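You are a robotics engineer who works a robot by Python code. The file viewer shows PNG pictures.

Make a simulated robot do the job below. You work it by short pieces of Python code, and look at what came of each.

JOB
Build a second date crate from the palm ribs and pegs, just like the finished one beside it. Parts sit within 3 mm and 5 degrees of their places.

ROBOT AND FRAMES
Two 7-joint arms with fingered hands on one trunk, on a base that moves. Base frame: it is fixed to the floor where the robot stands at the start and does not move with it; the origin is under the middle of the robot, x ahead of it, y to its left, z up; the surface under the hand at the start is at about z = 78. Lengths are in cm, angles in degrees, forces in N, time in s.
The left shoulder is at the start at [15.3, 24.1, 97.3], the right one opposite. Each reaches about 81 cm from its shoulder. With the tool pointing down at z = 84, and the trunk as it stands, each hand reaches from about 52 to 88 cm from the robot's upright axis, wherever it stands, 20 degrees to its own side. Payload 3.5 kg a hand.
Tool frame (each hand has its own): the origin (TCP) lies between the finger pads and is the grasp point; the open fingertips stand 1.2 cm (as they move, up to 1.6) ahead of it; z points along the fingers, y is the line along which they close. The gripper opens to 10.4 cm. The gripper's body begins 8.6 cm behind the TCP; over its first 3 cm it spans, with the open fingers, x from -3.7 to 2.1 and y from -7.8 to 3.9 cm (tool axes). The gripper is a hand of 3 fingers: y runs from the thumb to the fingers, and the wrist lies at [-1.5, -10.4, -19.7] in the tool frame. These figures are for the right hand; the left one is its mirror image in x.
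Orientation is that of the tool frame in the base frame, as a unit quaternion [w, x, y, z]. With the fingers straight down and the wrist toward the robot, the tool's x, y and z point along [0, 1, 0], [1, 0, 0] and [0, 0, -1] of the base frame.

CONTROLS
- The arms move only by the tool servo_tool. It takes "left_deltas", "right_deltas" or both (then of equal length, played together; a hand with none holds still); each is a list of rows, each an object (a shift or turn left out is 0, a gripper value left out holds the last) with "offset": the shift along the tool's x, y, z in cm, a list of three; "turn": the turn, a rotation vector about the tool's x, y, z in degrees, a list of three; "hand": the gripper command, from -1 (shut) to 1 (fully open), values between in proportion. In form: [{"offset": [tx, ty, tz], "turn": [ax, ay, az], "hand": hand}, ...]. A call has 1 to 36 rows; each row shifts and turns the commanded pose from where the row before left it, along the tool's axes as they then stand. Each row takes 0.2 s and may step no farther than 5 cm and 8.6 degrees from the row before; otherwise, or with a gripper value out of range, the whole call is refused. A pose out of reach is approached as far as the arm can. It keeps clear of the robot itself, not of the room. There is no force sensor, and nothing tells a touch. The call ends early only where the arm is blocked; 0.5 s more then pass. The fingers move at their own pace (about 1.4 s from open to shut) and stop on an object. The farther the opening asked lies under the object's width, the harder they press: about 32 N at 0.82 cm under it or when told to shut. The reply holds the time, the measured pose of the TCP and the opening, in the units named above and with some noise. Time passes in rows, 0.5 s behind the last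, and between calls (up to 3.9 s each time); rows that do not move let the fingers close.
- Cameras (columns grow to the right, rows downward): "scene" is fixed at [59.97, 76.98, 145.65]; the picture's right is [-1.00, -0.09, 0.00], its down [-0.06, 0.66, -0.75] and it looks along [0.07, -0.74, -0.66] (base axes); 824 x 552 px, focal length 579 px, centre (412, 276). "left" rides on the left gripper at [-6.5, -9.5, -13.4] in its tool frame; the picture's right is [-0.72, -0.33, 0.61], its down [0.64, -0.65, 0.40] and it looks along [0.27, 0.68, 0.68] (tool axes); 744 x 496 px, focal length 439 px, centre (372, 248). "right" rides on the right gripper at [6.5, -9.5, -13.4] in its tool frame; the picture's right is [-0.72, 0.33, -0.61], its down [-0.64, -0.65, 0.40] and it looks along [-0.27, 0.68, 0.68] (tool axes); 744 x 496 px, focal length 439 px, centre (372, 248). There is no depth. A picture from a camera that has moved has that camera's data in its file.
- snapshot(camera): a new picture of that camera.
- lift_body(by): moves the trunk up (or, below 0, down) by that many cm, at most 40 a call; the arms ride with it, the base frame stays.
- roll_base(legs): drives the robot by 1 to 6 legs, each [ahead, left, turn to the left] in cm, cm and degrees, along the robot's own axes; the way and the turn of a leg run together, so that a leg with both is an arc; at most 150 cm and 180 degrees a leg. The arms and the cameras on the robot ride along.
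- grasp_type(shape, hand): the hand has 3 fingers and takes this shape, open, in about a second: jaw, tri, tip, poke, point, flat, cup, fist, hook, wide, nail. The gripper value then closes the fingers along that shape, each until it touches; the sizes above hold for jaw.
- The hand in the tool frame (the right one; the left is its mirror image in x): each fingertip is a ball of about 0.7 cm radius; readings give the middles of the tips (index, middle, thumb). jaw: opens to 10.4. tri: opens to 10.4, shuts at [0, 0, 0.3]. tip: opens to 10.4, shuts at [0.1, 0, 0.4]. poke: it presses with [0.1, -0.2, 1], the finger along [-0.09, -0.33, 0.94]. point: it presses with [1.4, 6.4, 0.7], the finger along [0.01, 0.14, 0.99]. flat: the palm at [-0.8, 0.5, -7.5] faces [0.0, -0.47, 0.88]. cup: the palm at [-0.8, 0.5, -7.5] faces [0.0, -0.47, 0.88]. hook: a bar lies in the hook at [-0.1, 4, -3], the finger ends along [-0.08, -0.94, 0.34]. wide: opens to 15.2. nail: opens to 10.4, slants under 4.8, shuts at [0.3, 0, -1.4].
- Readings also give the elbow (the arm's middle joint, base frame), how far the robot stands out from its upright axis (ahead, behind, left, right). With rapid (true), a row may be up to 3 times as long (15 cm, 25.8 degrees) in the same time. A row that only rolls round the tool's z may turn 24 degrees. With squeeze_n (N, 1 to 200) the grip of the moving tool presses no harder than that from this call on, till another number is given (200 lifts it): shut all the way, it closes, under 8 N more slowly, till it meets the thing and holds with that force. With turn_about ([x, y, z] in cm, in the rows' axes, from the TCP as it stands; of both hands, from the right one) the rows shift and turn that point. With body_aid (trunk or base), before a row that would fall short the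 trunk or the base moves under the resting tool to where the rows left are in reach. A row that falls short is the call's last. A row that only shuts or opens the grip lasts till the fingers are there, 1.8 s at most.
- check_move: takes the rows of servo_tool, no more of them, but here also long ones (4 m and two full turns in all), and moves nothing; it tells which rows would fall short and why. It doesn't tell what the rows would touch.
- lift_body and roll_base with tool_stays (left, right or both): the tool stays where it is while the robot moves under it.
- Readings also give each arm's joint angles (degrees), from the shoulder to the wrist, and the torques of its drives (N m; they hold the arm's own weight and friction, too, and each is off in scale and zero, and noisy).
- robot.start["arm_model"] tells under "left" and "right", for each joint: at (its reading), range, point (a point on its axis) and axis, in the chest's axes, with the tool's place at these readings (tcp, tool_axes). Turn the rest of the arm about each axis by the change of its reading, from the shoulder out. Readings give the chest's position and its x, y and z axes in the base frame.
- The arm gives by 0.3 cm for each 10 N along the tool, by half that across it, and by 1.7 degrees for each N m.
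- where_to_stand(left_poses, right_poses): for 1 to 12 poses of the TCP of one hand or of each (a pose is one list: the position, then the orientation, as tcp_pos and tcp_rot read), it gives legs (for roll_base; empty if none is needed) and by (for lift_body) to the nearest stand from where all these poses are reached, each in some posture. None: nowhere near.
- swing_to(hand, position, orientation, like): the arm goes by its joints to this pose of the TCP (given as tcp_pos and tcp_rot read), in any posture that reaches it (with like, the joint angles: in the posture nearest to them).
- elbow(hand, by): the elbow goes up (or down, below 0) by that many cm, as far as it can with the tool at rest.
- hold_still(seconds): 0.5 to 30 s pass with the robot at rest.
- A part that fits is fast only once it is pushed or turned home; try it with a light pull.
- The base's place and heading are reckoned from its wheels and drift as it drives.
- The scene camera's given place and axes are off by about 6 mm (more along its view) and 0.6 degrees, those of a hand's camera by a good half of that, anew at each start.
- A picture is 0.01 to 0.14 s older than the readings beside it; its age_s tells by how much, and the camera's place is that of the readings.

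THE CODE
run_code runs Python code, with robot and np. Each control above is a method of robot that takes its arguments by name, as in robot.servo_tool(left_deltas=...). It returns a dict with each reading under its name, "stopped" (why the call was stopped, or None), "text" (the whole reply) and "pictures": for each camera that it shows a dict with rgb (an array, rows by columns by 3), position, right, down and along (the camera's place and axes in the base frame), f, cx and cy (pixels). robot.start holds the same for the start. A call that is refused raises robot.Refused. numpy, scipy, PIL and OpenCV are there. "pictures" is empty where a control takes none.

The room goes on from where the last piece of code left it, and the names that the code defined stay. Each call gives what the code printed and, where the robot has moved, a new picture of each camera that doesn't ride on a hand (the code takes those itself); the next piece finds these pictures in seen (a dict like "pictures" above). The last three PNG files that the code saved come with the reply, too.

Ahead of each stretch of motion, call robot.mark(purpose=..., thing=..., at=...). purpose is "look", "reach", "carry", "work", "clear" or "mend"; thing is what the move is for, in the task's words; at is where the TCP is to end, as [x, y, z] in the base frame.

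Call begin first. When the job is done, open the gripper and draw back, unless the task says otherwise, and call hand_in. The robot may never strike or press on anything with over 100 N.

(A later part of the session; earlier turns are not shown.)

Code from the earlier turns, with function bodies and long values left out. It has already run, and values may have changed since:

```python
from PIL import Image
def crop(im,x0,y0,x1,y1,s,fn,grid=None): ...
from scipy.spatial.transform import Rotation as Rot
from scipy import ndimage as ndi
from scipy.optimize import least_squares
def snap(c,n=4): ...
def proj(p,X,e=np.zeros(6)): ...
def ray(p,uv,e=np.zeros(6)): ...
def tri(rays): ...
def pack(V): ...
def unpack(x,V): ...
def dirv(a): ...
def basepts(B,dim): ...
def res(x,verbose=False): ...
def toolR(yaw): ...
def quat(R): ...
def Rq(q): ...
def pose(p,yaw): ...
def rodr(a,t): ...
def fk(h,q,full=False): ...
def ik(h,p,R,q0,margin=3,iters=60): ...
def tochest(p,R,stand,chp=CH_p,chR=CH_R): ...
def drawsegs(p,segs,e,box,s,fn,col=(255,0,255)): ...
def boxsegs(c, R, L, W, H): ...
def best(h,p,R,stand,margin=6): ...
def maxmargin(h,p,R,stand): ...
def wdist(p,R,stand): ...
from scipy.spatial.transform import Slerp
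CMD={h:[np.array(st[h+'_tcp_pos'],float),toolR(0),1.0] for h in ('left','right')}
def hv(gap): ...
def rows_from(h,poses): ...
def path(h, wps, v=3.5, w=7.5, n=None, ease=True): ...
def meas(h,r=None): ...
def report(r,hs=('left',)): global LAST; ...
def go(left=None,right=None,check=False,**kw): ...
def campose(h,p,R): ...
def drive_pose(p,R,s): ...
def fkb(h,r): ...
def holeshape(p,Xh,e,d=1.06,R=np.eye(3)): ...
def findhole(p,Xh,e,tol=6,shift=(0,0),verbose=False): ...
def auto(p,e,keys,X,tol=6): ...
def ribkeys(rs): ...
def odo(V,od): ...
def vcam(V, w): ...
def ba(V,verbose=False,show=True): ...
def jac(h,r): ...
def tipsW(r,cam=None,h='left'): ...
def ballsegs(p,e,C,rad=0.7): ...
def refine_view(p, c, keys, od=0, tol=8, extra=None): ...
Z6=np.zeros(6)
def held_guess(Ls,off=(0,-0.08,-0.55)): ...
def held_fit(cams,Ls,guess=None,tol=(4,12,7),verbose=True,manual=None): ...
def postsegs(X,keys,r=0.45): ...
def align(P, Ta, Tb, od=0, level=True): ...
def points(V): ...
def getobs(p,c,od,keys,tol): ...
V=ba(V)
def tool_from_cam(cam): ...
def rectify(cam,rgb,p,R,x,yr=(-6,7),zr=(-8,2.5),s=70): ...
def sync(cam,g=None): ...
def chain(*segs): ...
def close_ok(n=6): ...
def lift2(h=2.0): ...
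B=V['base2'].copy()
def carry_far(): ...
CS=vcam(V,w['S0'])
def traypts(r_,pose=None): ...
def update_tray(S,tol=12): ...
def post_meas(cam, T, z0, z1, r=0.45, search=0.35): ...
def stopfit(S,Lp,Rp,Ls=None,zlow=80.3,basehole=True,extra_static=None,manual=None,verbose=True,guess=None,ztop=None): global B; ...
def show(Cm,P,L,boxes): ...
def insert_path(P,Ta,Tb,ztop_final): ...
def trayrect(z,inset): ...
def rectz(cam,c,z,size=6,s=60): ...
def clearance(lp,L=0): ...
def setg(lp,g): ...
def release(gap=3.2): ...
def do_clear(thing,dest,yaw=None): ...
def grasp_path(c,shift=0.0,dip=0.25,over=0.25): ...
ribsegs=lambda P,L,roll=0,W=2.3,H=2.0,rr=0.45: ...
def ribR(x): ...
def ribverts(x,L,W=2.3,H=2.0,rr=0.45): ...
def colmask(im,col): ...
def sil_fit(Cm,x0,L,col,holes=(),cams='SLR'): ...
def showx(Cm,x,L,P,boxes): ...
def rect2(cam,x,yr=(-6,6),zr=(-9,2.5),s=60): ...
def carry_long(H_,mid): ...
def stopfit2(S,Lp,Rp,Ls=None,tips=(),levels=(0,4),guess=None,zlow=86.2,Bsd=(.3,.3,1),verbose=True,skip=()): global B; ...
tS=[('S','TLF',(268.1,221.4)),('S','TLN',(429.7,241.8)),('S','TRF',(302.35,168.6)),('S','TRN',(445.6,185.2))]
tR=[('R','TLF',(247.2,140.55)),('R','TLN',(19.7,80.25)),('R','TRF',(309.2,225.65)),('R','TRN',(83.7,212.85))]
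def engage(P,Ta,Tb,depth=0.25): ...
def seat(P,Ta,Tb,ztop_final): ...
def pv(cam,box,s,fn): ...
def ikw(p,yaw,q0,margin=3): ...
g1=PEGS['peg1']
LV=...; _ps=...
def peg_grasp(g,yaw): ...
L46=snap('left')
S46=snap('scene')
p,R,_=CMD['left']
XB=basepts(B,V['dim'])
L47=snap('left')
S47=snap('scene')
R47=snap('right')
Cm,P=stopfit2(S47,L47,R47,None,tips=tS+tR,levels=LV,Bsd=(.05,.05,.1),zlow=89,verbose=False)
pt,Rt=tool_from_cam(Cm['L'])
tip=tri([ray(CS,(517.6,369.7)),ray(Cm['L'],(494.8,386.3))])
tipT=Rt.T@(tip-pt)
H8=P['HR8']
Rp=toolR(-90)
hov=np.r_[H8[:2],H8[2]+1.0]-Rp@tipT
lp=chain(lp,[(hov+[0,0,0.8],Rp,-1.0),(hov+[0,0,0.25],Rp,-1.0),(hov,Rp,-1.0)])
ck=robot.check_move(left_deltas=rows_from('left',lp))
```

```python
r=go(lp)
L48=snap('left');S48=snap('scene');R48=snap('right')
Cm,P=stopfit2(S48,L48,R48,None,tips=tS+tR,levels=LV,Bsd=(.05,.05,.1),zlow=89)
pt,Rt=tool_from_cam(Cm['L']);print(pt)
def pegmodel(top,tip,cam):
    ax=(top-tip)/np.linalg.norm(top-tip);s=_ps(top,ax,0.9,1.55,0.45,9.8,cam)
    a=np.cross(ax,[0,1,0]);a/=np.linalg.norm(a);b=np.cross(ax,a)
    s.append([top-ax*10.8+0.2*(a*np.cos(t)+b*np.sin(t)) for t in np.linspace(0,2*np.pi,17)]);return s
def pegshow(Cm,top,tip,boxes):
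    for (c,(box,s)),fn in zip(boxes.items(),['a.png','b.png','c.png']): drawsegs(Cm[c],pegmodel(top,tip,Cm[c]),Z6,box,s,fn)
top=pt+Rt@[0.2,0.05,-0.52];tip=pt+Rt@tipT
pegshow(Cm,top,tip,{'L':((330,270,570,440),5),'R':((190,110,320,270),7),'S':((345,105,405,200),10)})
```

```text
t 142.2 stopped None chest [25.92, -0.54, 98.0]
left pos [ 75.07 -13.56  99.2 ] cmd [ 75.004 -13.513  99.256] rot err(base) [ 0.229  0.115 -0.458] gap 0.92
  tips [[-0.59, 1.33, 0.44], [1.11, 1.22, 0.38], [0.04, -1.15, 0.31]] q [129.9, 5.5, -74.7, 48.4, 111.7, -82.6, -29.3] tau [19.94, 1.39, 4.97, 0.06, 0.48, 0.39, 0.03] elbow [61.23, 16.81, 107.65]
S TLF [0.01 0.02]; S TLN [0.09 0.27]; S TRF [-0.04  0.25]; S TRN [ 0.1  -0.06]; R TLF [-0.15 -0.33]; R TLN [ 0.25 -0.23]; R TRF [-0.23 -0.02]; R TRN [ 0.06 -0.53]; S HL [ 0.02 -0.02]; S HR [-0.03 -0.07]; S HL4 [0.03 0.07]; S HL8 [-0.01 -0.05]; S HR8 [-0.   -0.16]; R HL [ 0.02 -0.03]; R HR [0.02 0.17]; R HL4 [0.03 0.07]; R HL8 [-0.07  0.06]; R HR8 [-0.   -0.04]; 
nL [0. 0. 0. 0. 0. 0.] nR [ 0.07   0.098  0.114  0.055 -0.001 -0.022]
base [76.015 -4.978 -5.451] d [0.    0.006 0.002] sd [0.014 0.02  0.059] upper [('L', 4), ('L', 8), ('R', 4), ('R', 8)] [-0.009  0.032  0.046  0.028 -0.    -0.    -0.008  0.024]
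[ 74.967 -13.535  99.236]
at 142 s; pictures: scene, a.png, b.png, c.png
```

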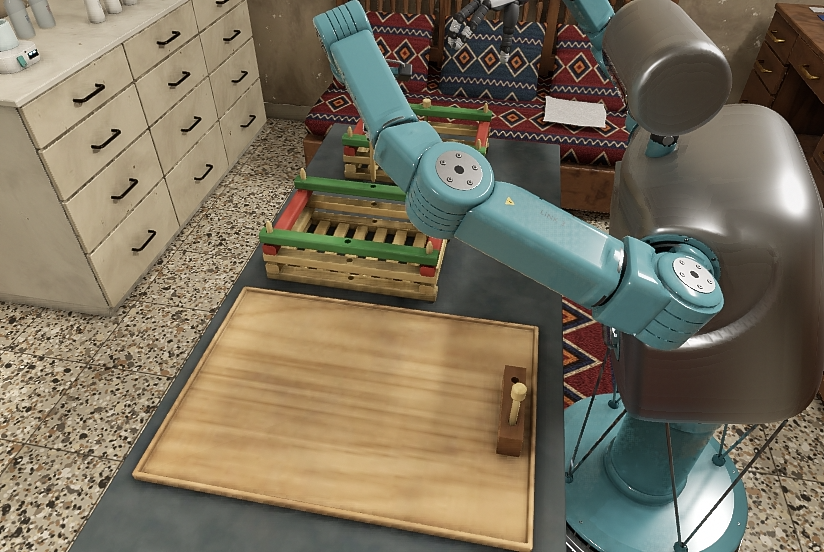

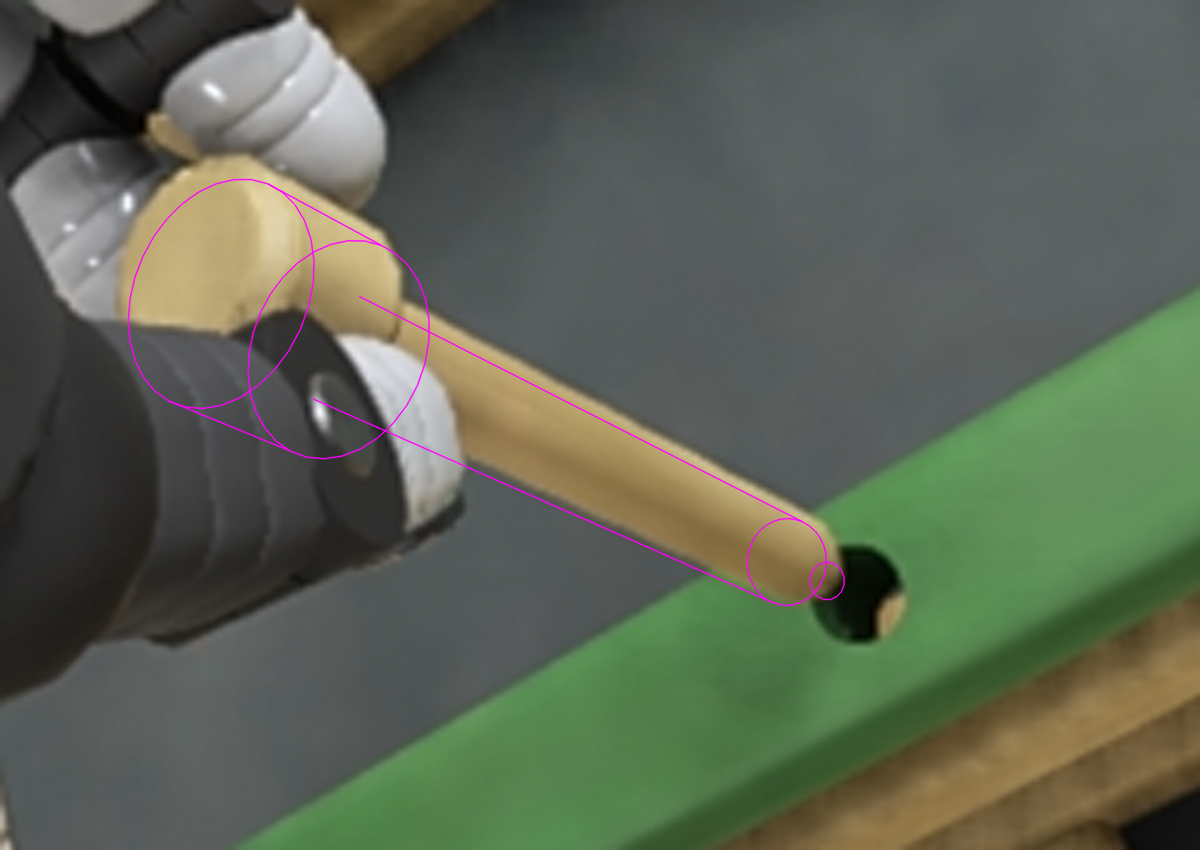

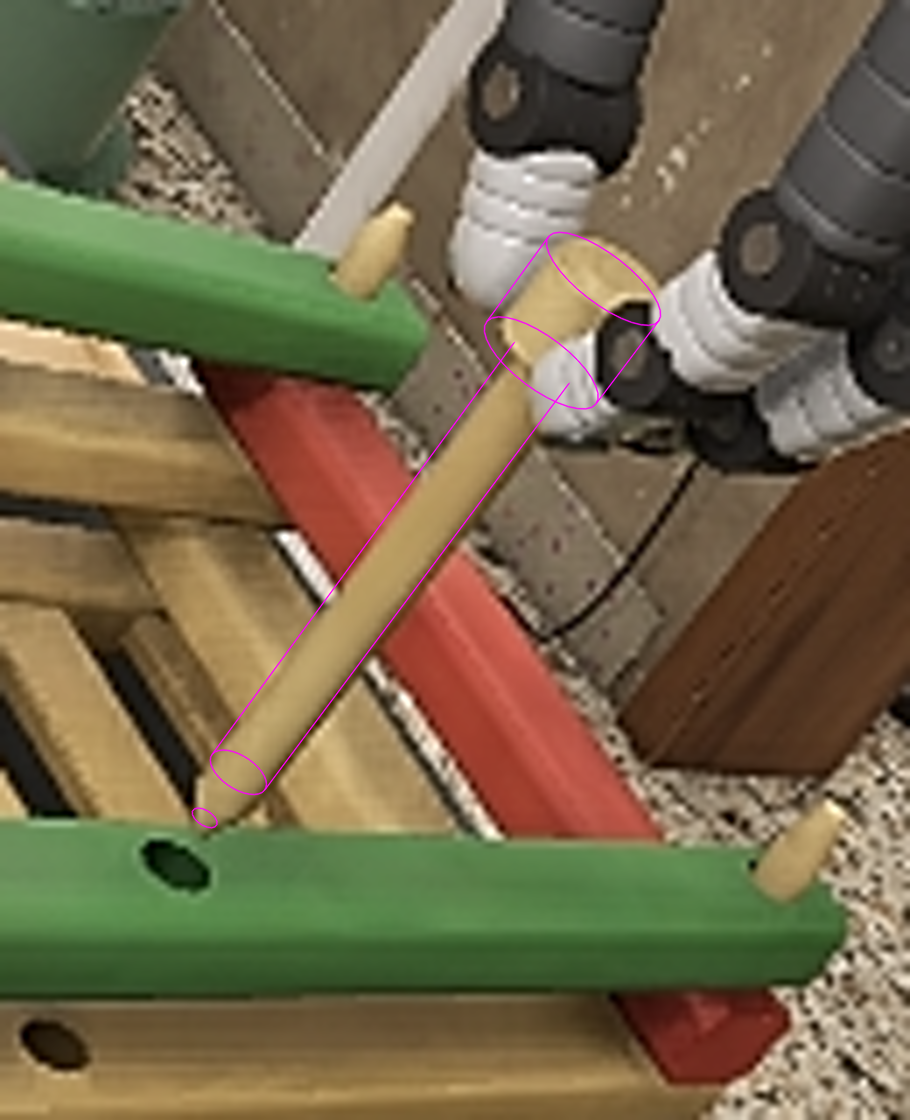

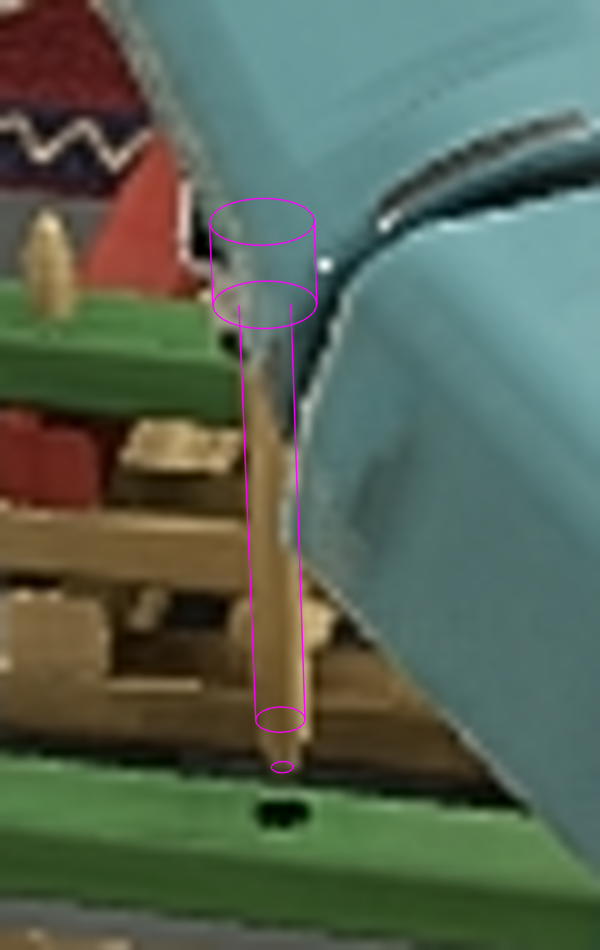

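```python
def shaft_meas(cam,A,Bp,r=0.45,search=0.3):
    C=A+(Bp-A)*np.linspace(0,1,12)[:,None];ax=(Bp-A)/np.linalg.norm(Bp-A)
    s=np.cross(C[6]-cam['position'],ax);s/=np.linalg.norm(s);ts=np.arange(-1.0,1.0001,0.01)
    uv=(proj(cam,C[:,None,:]+ts[None,:,None]*s)-0.5);im=cam['rgb'].astype(np.float32)
    prof=np.stack([ndi.map_coordinates(im[...,ch],[uv[...,1],uv[...,0]],order=1) for ch in range(3)],-1)
    px=0.01*np.linalg.norm(uv[6,-1]-uv[6,0])/2.0
    g=np.median(np.linalg.norm(ndi.gaussian_filter1d(prof,max(1,0.5/px),axis=1,order=1),axis=2)/px,0)
    k=int(round(r/0.01));n=int(search/0.01);mid=100
    sc=np.array([np.sqrt(g[mid+i-k]*g[mid+i+k]) for i in range(-n,n+1)]);i=sc.argmax()-n;m=max(4,int(1.0/px))
    a=mid+i-k;b=mid+i+k;a=max(0,a-m)+g[max(0,a-m):a+m+1].argmax();b=b-m+g[b-m:b+m+1].argmax()
    if min(g[a],g[b])<7 or abs((b-a)*0.01-2*r)>0.07+0.6*0.01/px or abs(i)==n: return None
    return s,C.mean(0)+s*((a+b)/2-mid)*0.01,(b-a)*0.01
def peg_fit(Cm,top,tip,dmin={'L':3.2,'R':2.6,'S':4.5},dmax=9.7):
    for it in range(2):
        ax=(tip-top)/np.linalg.norm(tip-top);M=[]
        for c in 'LRS':
            ds=np.linspace(dmin[c],dmax,5)
            for a,b in zip(ds[:-1],ds[1:]):
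                m=shaft_meas(Cm[c],top+ax*a,top+ax*b)
                if m: M.append((c,(a+b)/2)+m)
        def res(x):
            t0=np.r_[x[:2],top[2]];t1=np.r_[x[2:],tip[2]]
            return np.r_[[((t0+(t1-t0)*d/10.8)-Q)@s/{'L':0.03,'R':0.04,'S':0.06}[c] for c,d,s,Q,wd in M],(x-np.r_[top[:2],tip[:2]])/0.4]
        f=least_squares(res,np.r_[top[:2],tip[:2]],loss='soft_l1');top=np.r_[f.x[:2],top[2]];tip=np.r_[f.x[2:],tip[2]]
    print([(c,round(d,1),round(wd,2),round(float(e),1)) for (c,d,s,Q,wd),e in zip(M,f.fun)]);print('sd',np.sqrt(np.diag(np.linalg.inv(f.jac.T@f.jac))))
    return top,tip
dL=proj(Cm['L'],P['HR8'])-[502.0,388.7];print('L offset of hole',dL)
def shiftcam(cam,Q,uv):
    t,d=ray(cam,uv);foot=t+d*((Q-t)@d);c2=dict(cam);c2['position']=cam['position']+(Q-foot);return c2
Cm['L']=shiftcam(Cm['L'],P['HR8'],(502.0,388.7));pt,Rt=tool_from_cam(Cm['L'])
top,tip=peg_fit(Cm,top,tip);print(pt,top-P['HR8'],tip-P['HR8'],P['HR4']-P['HR8'],P['HR']-P['HR8']);print(Rt.T@(top-pt),Rt.T@(tip-pt))
pegshow(Cm,top,tip,{'L':((330,270,570,440),4),'R':((190,110,320,270),6)})
```

```text
L offset of hole [-0.231  0.761]
[('L', np.float64(4.0), np.float64(0.96), -0.0), ('L', np.float64(5.6), np.float64(0.95), -0.1), ('L', np.float64(7.3), np.float64(0.95), 0.1), ('L', np.float64(8.9), np.float64(0.97), -0.1), ('R', np.float64(3.5), np.float64(0.95), 0.0), ('R', np.float64(5.3), np.float64(0.94), -0.1), ('R', np.float64(7.0), np.float64(0.93), 0.1), ('R', np.float64(8.8), np.float64(0.94), 0.0), ('S', np.float64(5.2), np.float64(0.91), 1.1), ('S', np.float64(6.4), np.float64(0.73), -1.2), ('S', np.float64(9.0), np.float64(1.07), 0.5)]
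sd [0.055 0.062 0.039 0.048]
[ 75.002 -13.508  99.235] [-0.022 -0.349 11.798] [-0.04  -0.02   0.981] [ 0.008 -0.024 -4.   ] [ 0.008 -0.024 -8.   ]
[ 0.176  0.253 -0.522] [ 0.166 -0.019 10.297]
at 142 s; pictures: a.png, b.png
```

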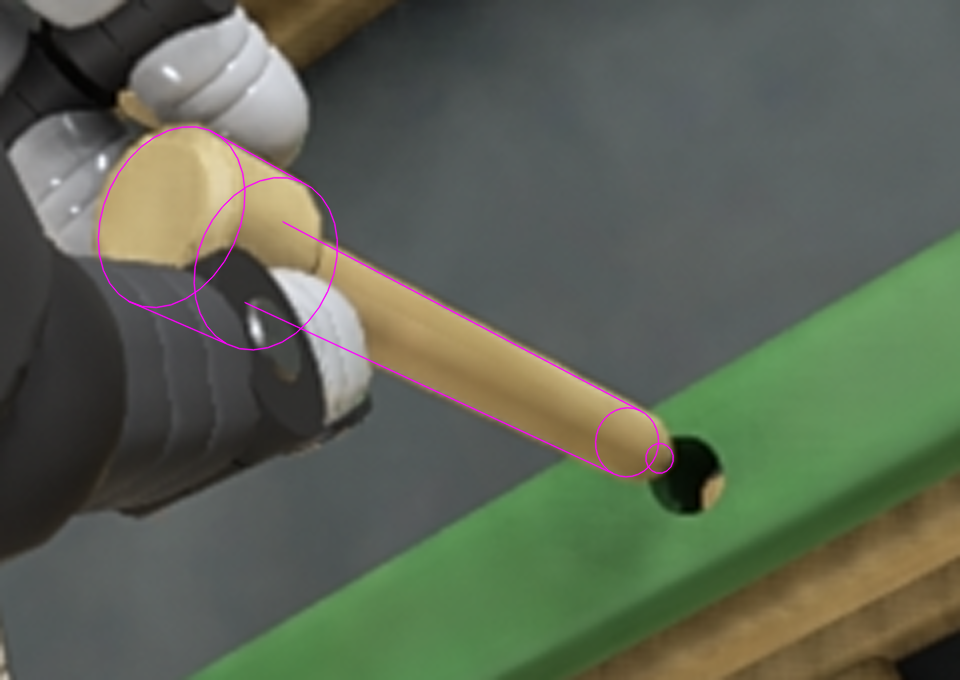

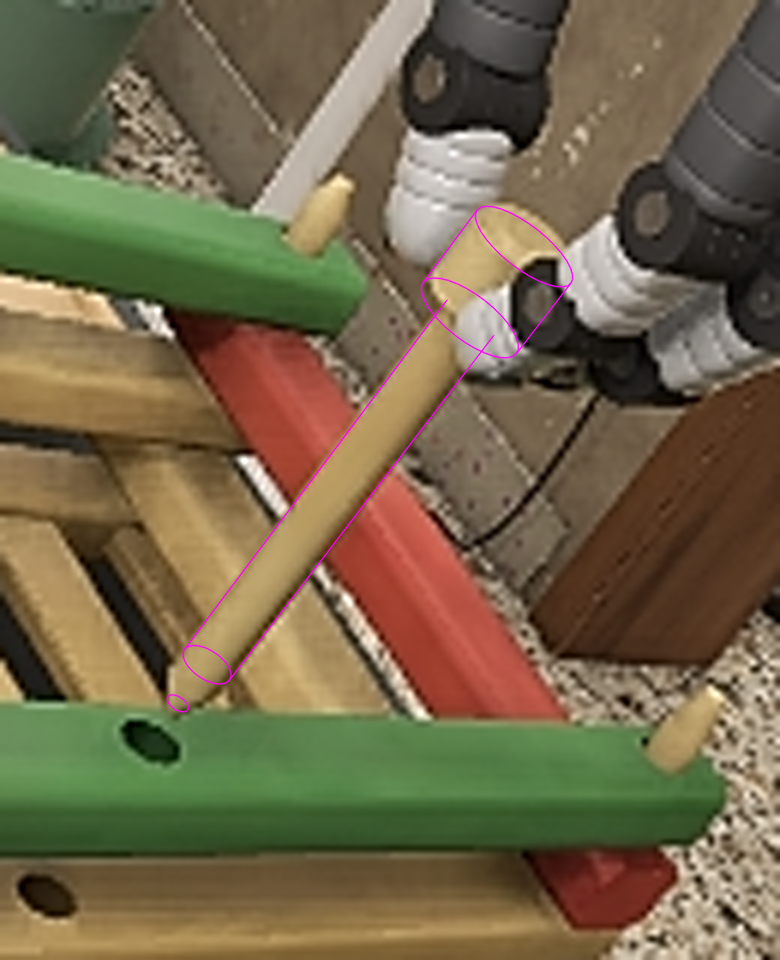

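```python
S=snap('scene');L=snap('left');R=snap('right')
from PIL import Image
Image.fromarray(L['rgb']).resize((1488,992)).save('a.png');Image.fromarray(R['rgb']).resize((1488,992)).save('b.png');Image.fromarray(S['rgb']).resize((1648,1104)).save('c.png')
print(L['r']['text'])
```

```text
taken
at 142 s; pictures: a.png, b.png, c.png
```

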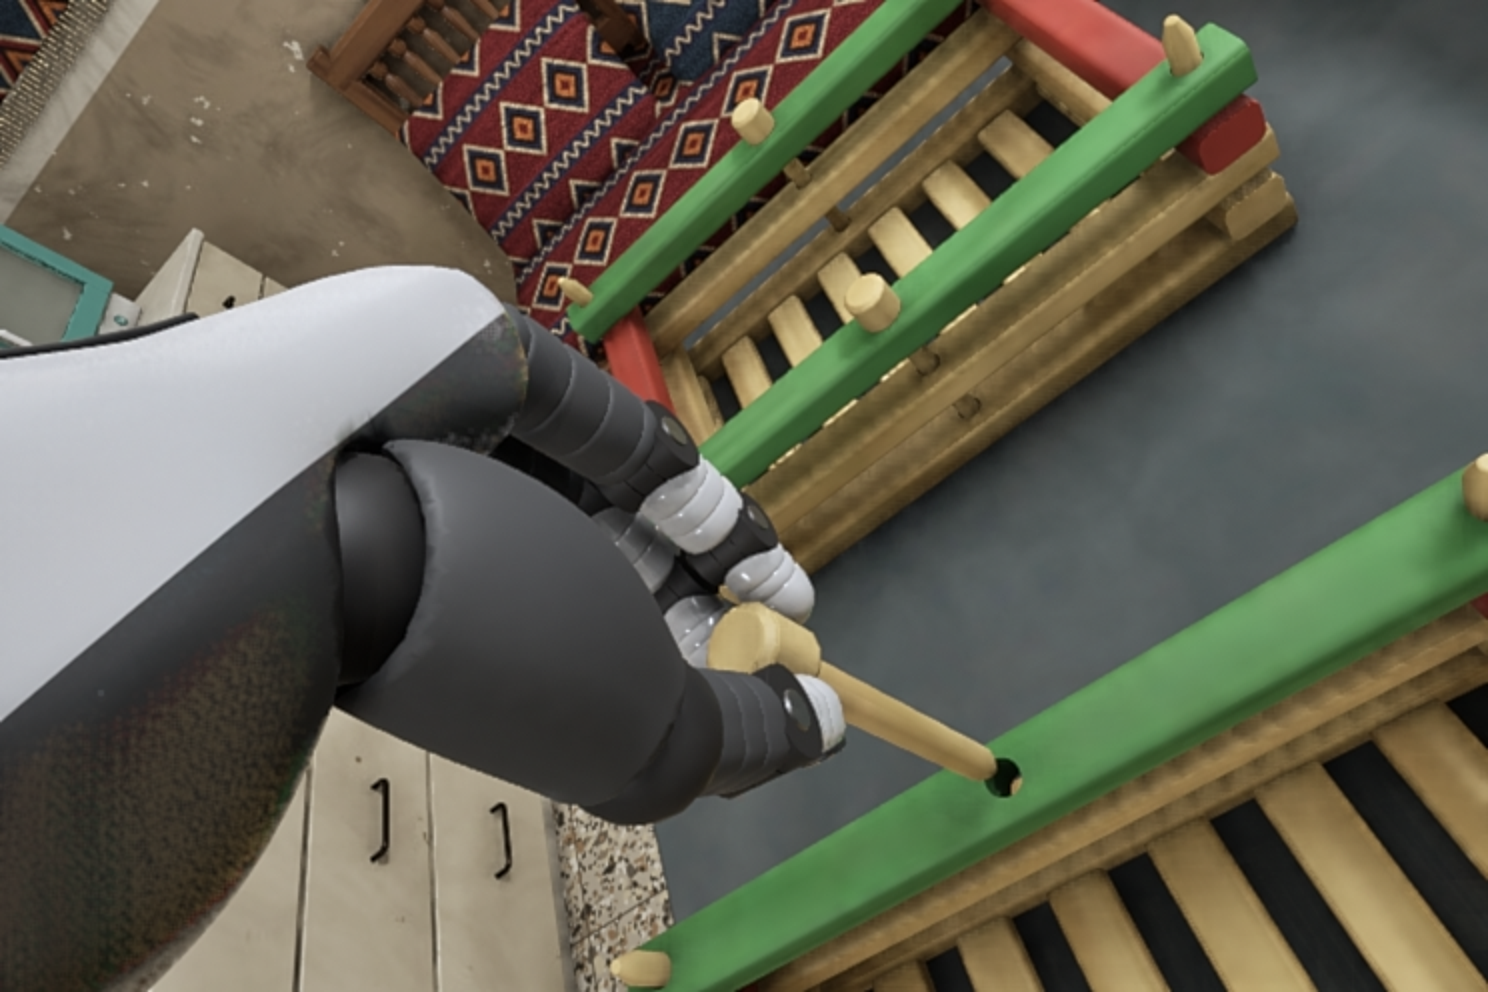

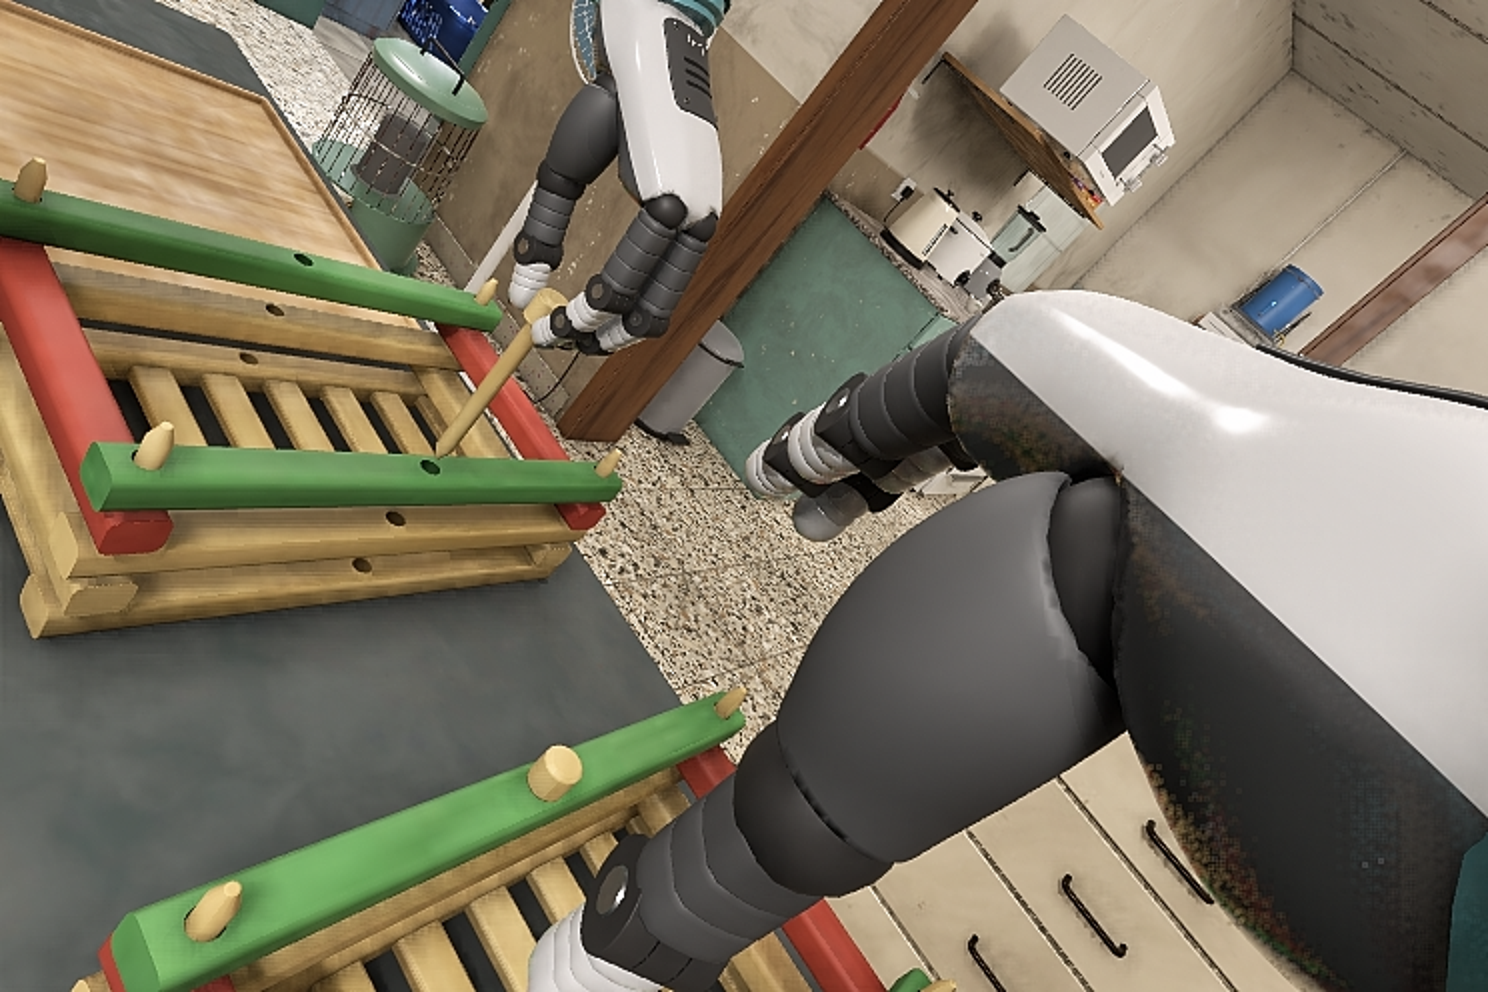

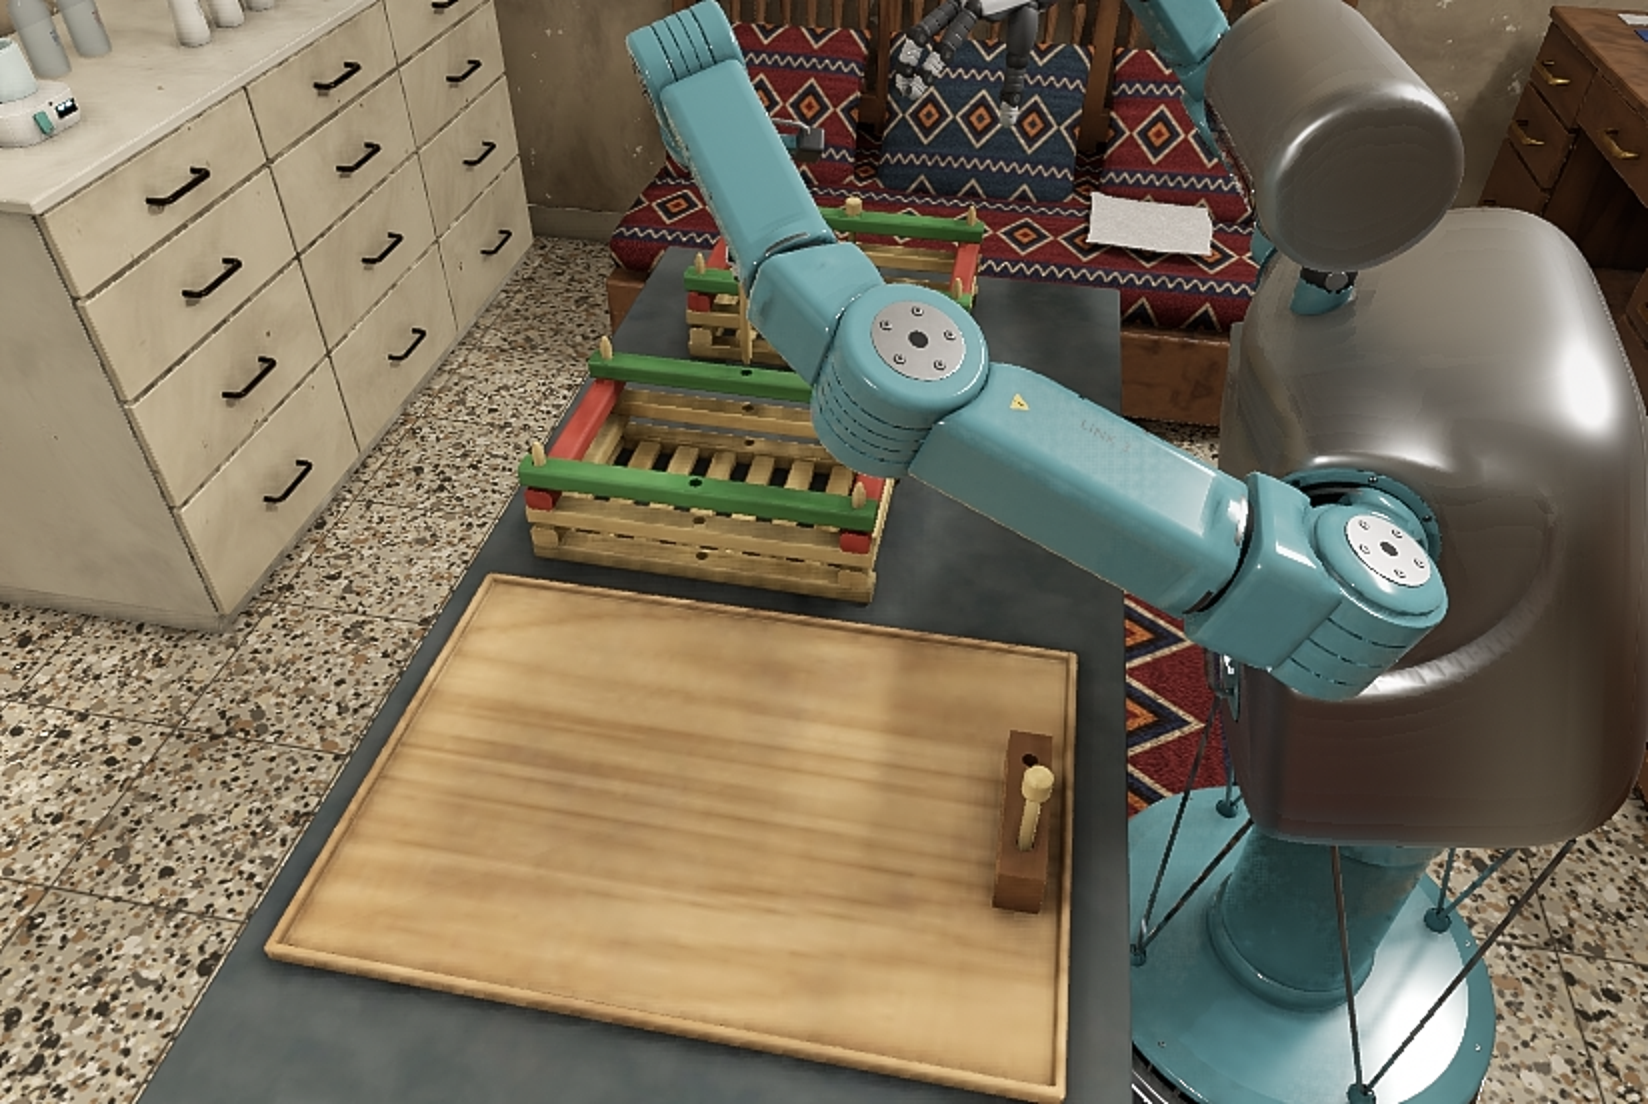

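```python
sync(Cm['L'])
p0,R0_,g0=CMD['left']
def peg_plan(top,tip,H):
    p0,R0,g0=CMD['left']
    tt=R0.T@(tip-p0);to=R0.T@(top-p0)
    ax=(tip-top)/np.linalg.norm(tip-top);z=np.array([0,0,-1.])
    w=np.cross(ax,z);Rn=Rot.from_rotvec(w/np.linalg.norm(w)*np.arcsin(np.linalg.norm(w))).as_matrix()@R0
    def at(ztip,frac=1.0):
        Rr=Slerp([0,1],Rot.from_matrix([R0,Rn]))(frac).as_matrix()
        return (np.r_[H[:2],ztip]-Rr@tt,Rr,g0)
    return at,tt,to
at,tt,to=peg_plan(top,tip,P['HR8'])
lp=[at(88.75,0.5),at(88.4,1),at(88.05),at(87.6),at(87.0),at(86.2),at(85.4),at(84.8)]
for q in lp: print(q[0])
go(lp,check=True)
```

```text
sync dp [-0.002  0.005 -0.021] dr [ 0.294  0.045 -0.189]
[ 75.033 -13.331  99.047]
[ 75.025 -13.175  98.694]
[ 75.025 -13.175  98.344]
[ 75.025 -13.175  97.894]
[ 75.025 -13.175  97.294]
[ 75.025 -13.175  96.494]
[ 75.025 -13.175  95.694]
[ 75.025 -13.175  95.094]
every row is in reach
left fingertips at the last pose, as now bent (base frame): [[74.5, -14.7, 94.6], [76.2, -14.7, 94.6], [75.1, -12.1, 94.6]]
at 142 s; pictures: scene
```

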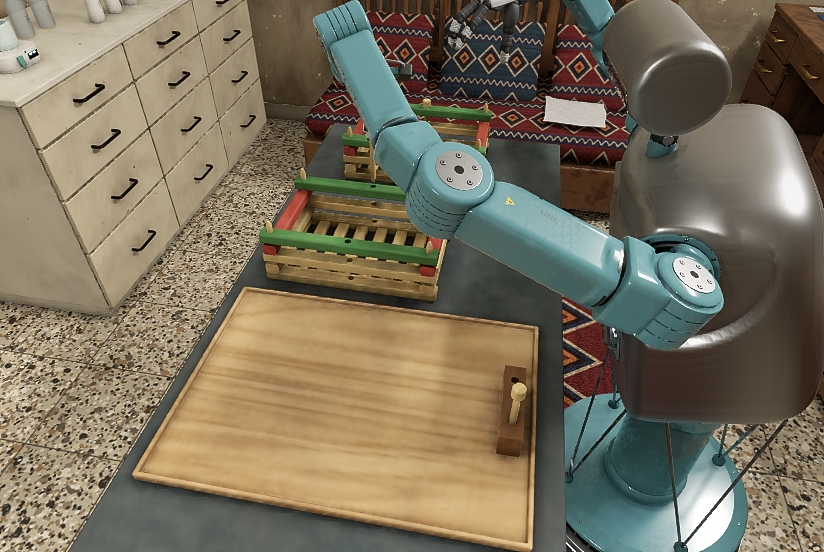

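```python
robot.mark(purpose='carry',thing='first peg',at=[75.0,-13.2,89.2])
r=go(lp)
S=snap('scene');L=snap('left');R=snap('right')
crop(L['rgb'],300,200,620,480,4,'a.png');crop(R['rgb'],120,120,340,320,5,'b.png');crop(S['rgb'],320,130,440,250,7,'c.png')
```

```text
t 144.3 stopped None chest [25.85, -0.47, 98.3]
left pos [ 75.07 -13.37  95.01] cmd [ 75.025 -13.175  95.094] rot err(base) [-0.046  0.048 -0.269] gap 0.92
  tips [[-0.59, 1.33, 0.44], [1.11, 1.22, 0.38], [0.04, -1.15, 0.31]] q [124.1, 11.0, -75.9, 59.4, 109.9, -75.9, -26.9] tau [20.15, 0.89, 5.77, -0.22, 0.45, 0.39, -0.02] elbow [62.28, 19.29, 104.5]
at 144 s; pictures: scene, a.png, b.png, c.png
```

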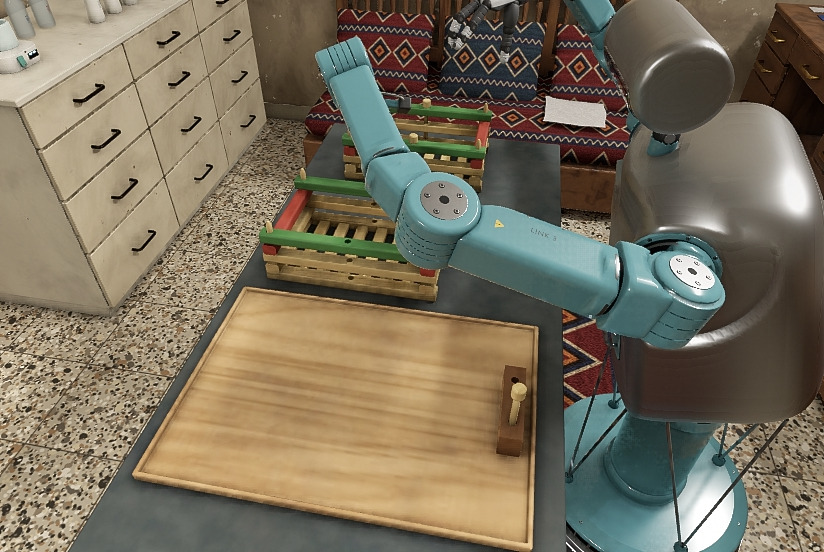

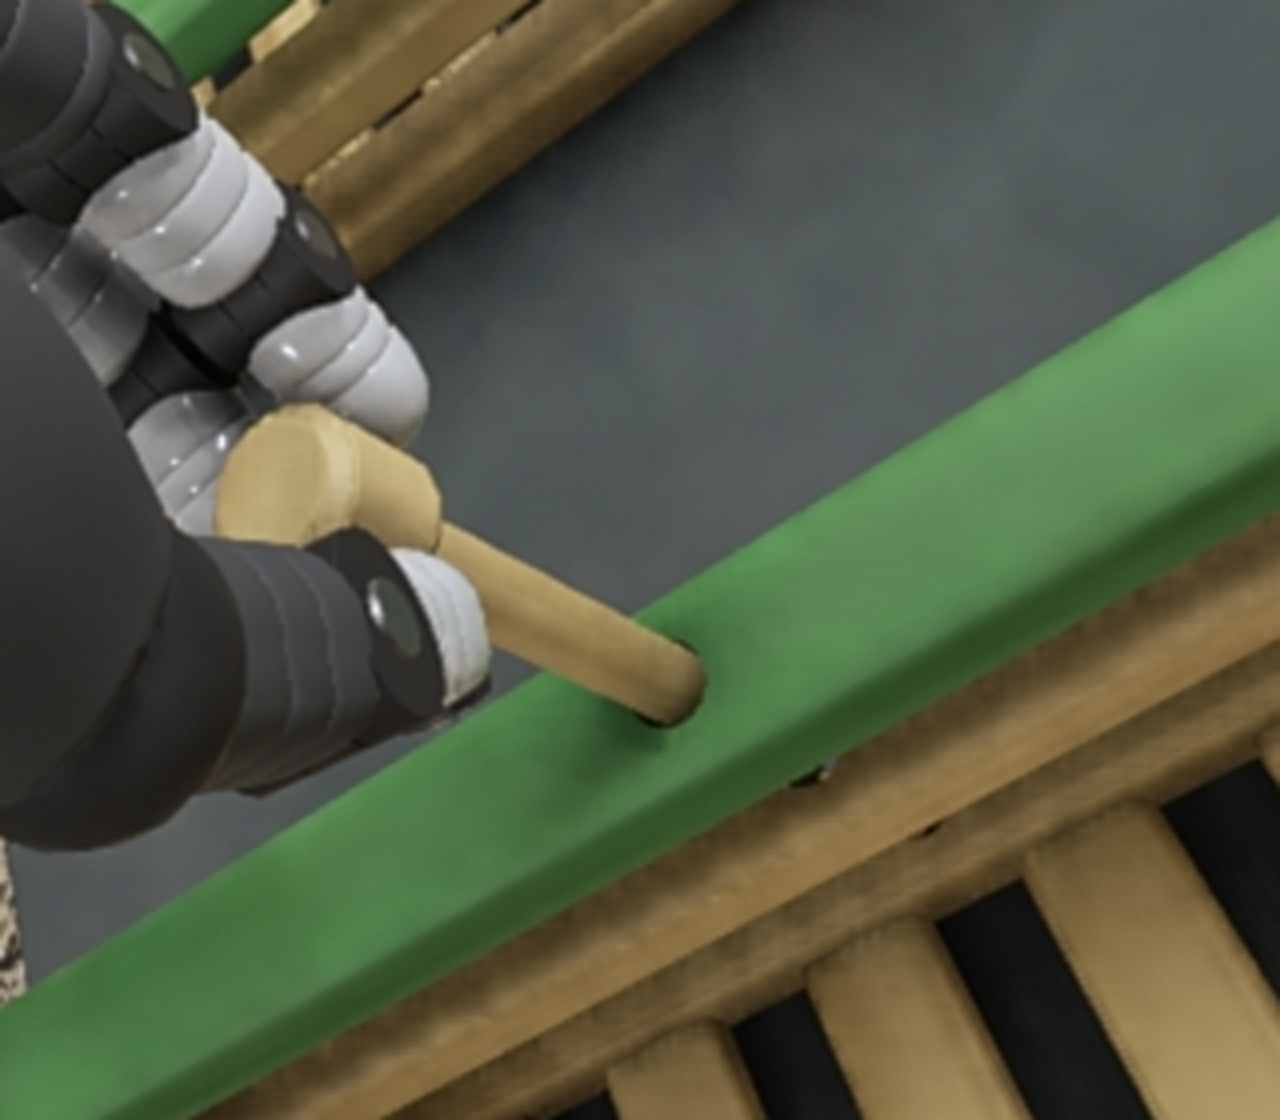

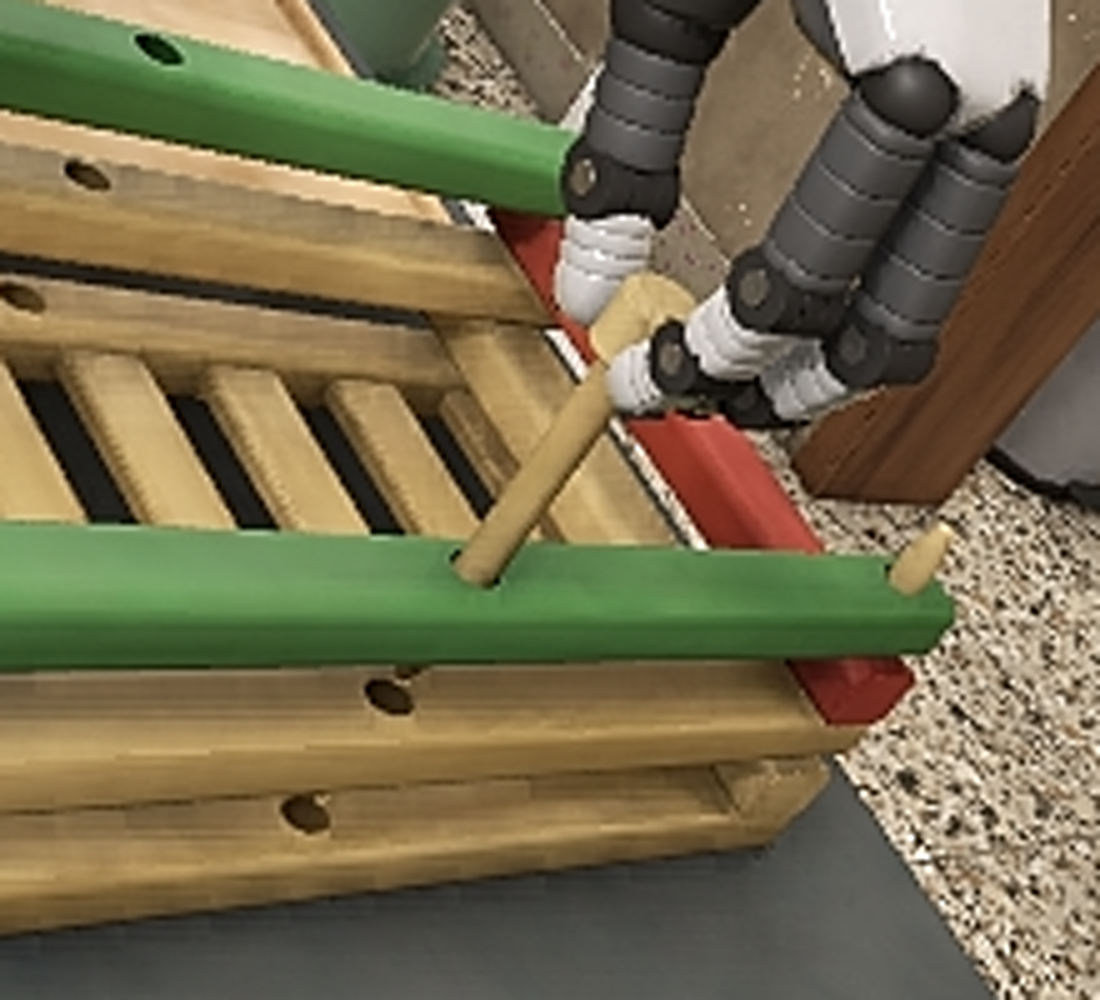

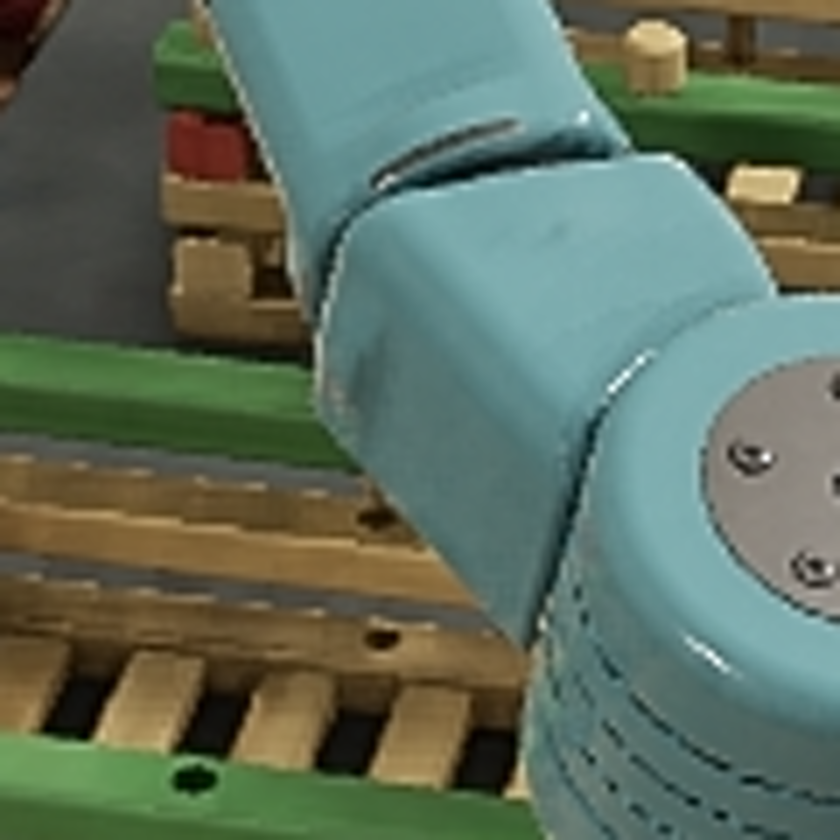

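```python
lp=[at(z) for z in (84.35,83.9,83.3,82.5,81.7,81.0,80.45,80.0,79.6,79.3)]
r=go(lp)
S=snap('scene');L=snap('left');R=snap('right')
crop(L['rgb'],300,200,620,480,4,'a.png');crop(R['rgb'],120,140,340,340,5,'b.png');crop(S['rgb'],320,130,440,250,7,'c.png')
```

```text
t 146.7 stopped None chest [26.02, -0.46, 98.15]
left pos [ 75.04 -13.34  89.47] cmd [ 75.025 -13.175  89.594] rot err(base) [-0.046  0.048 -0.269] gap 0.99
  tips [[-0.59, 1.33, 0.44], [0.99, 1.24, 0.4], [-0.07, -1.28, 0.33]] q [119.2, 13.9, -78.8, 66.0, 107.8, -69.8, -26.1] tau [20.27, 0.62, 6.28, -0.07, 0.41, 0.41, 0.01] elbow [62.7, 20.55, 101.57]
at 147 s; pictures: scene, a.png, b.png, c.png
```

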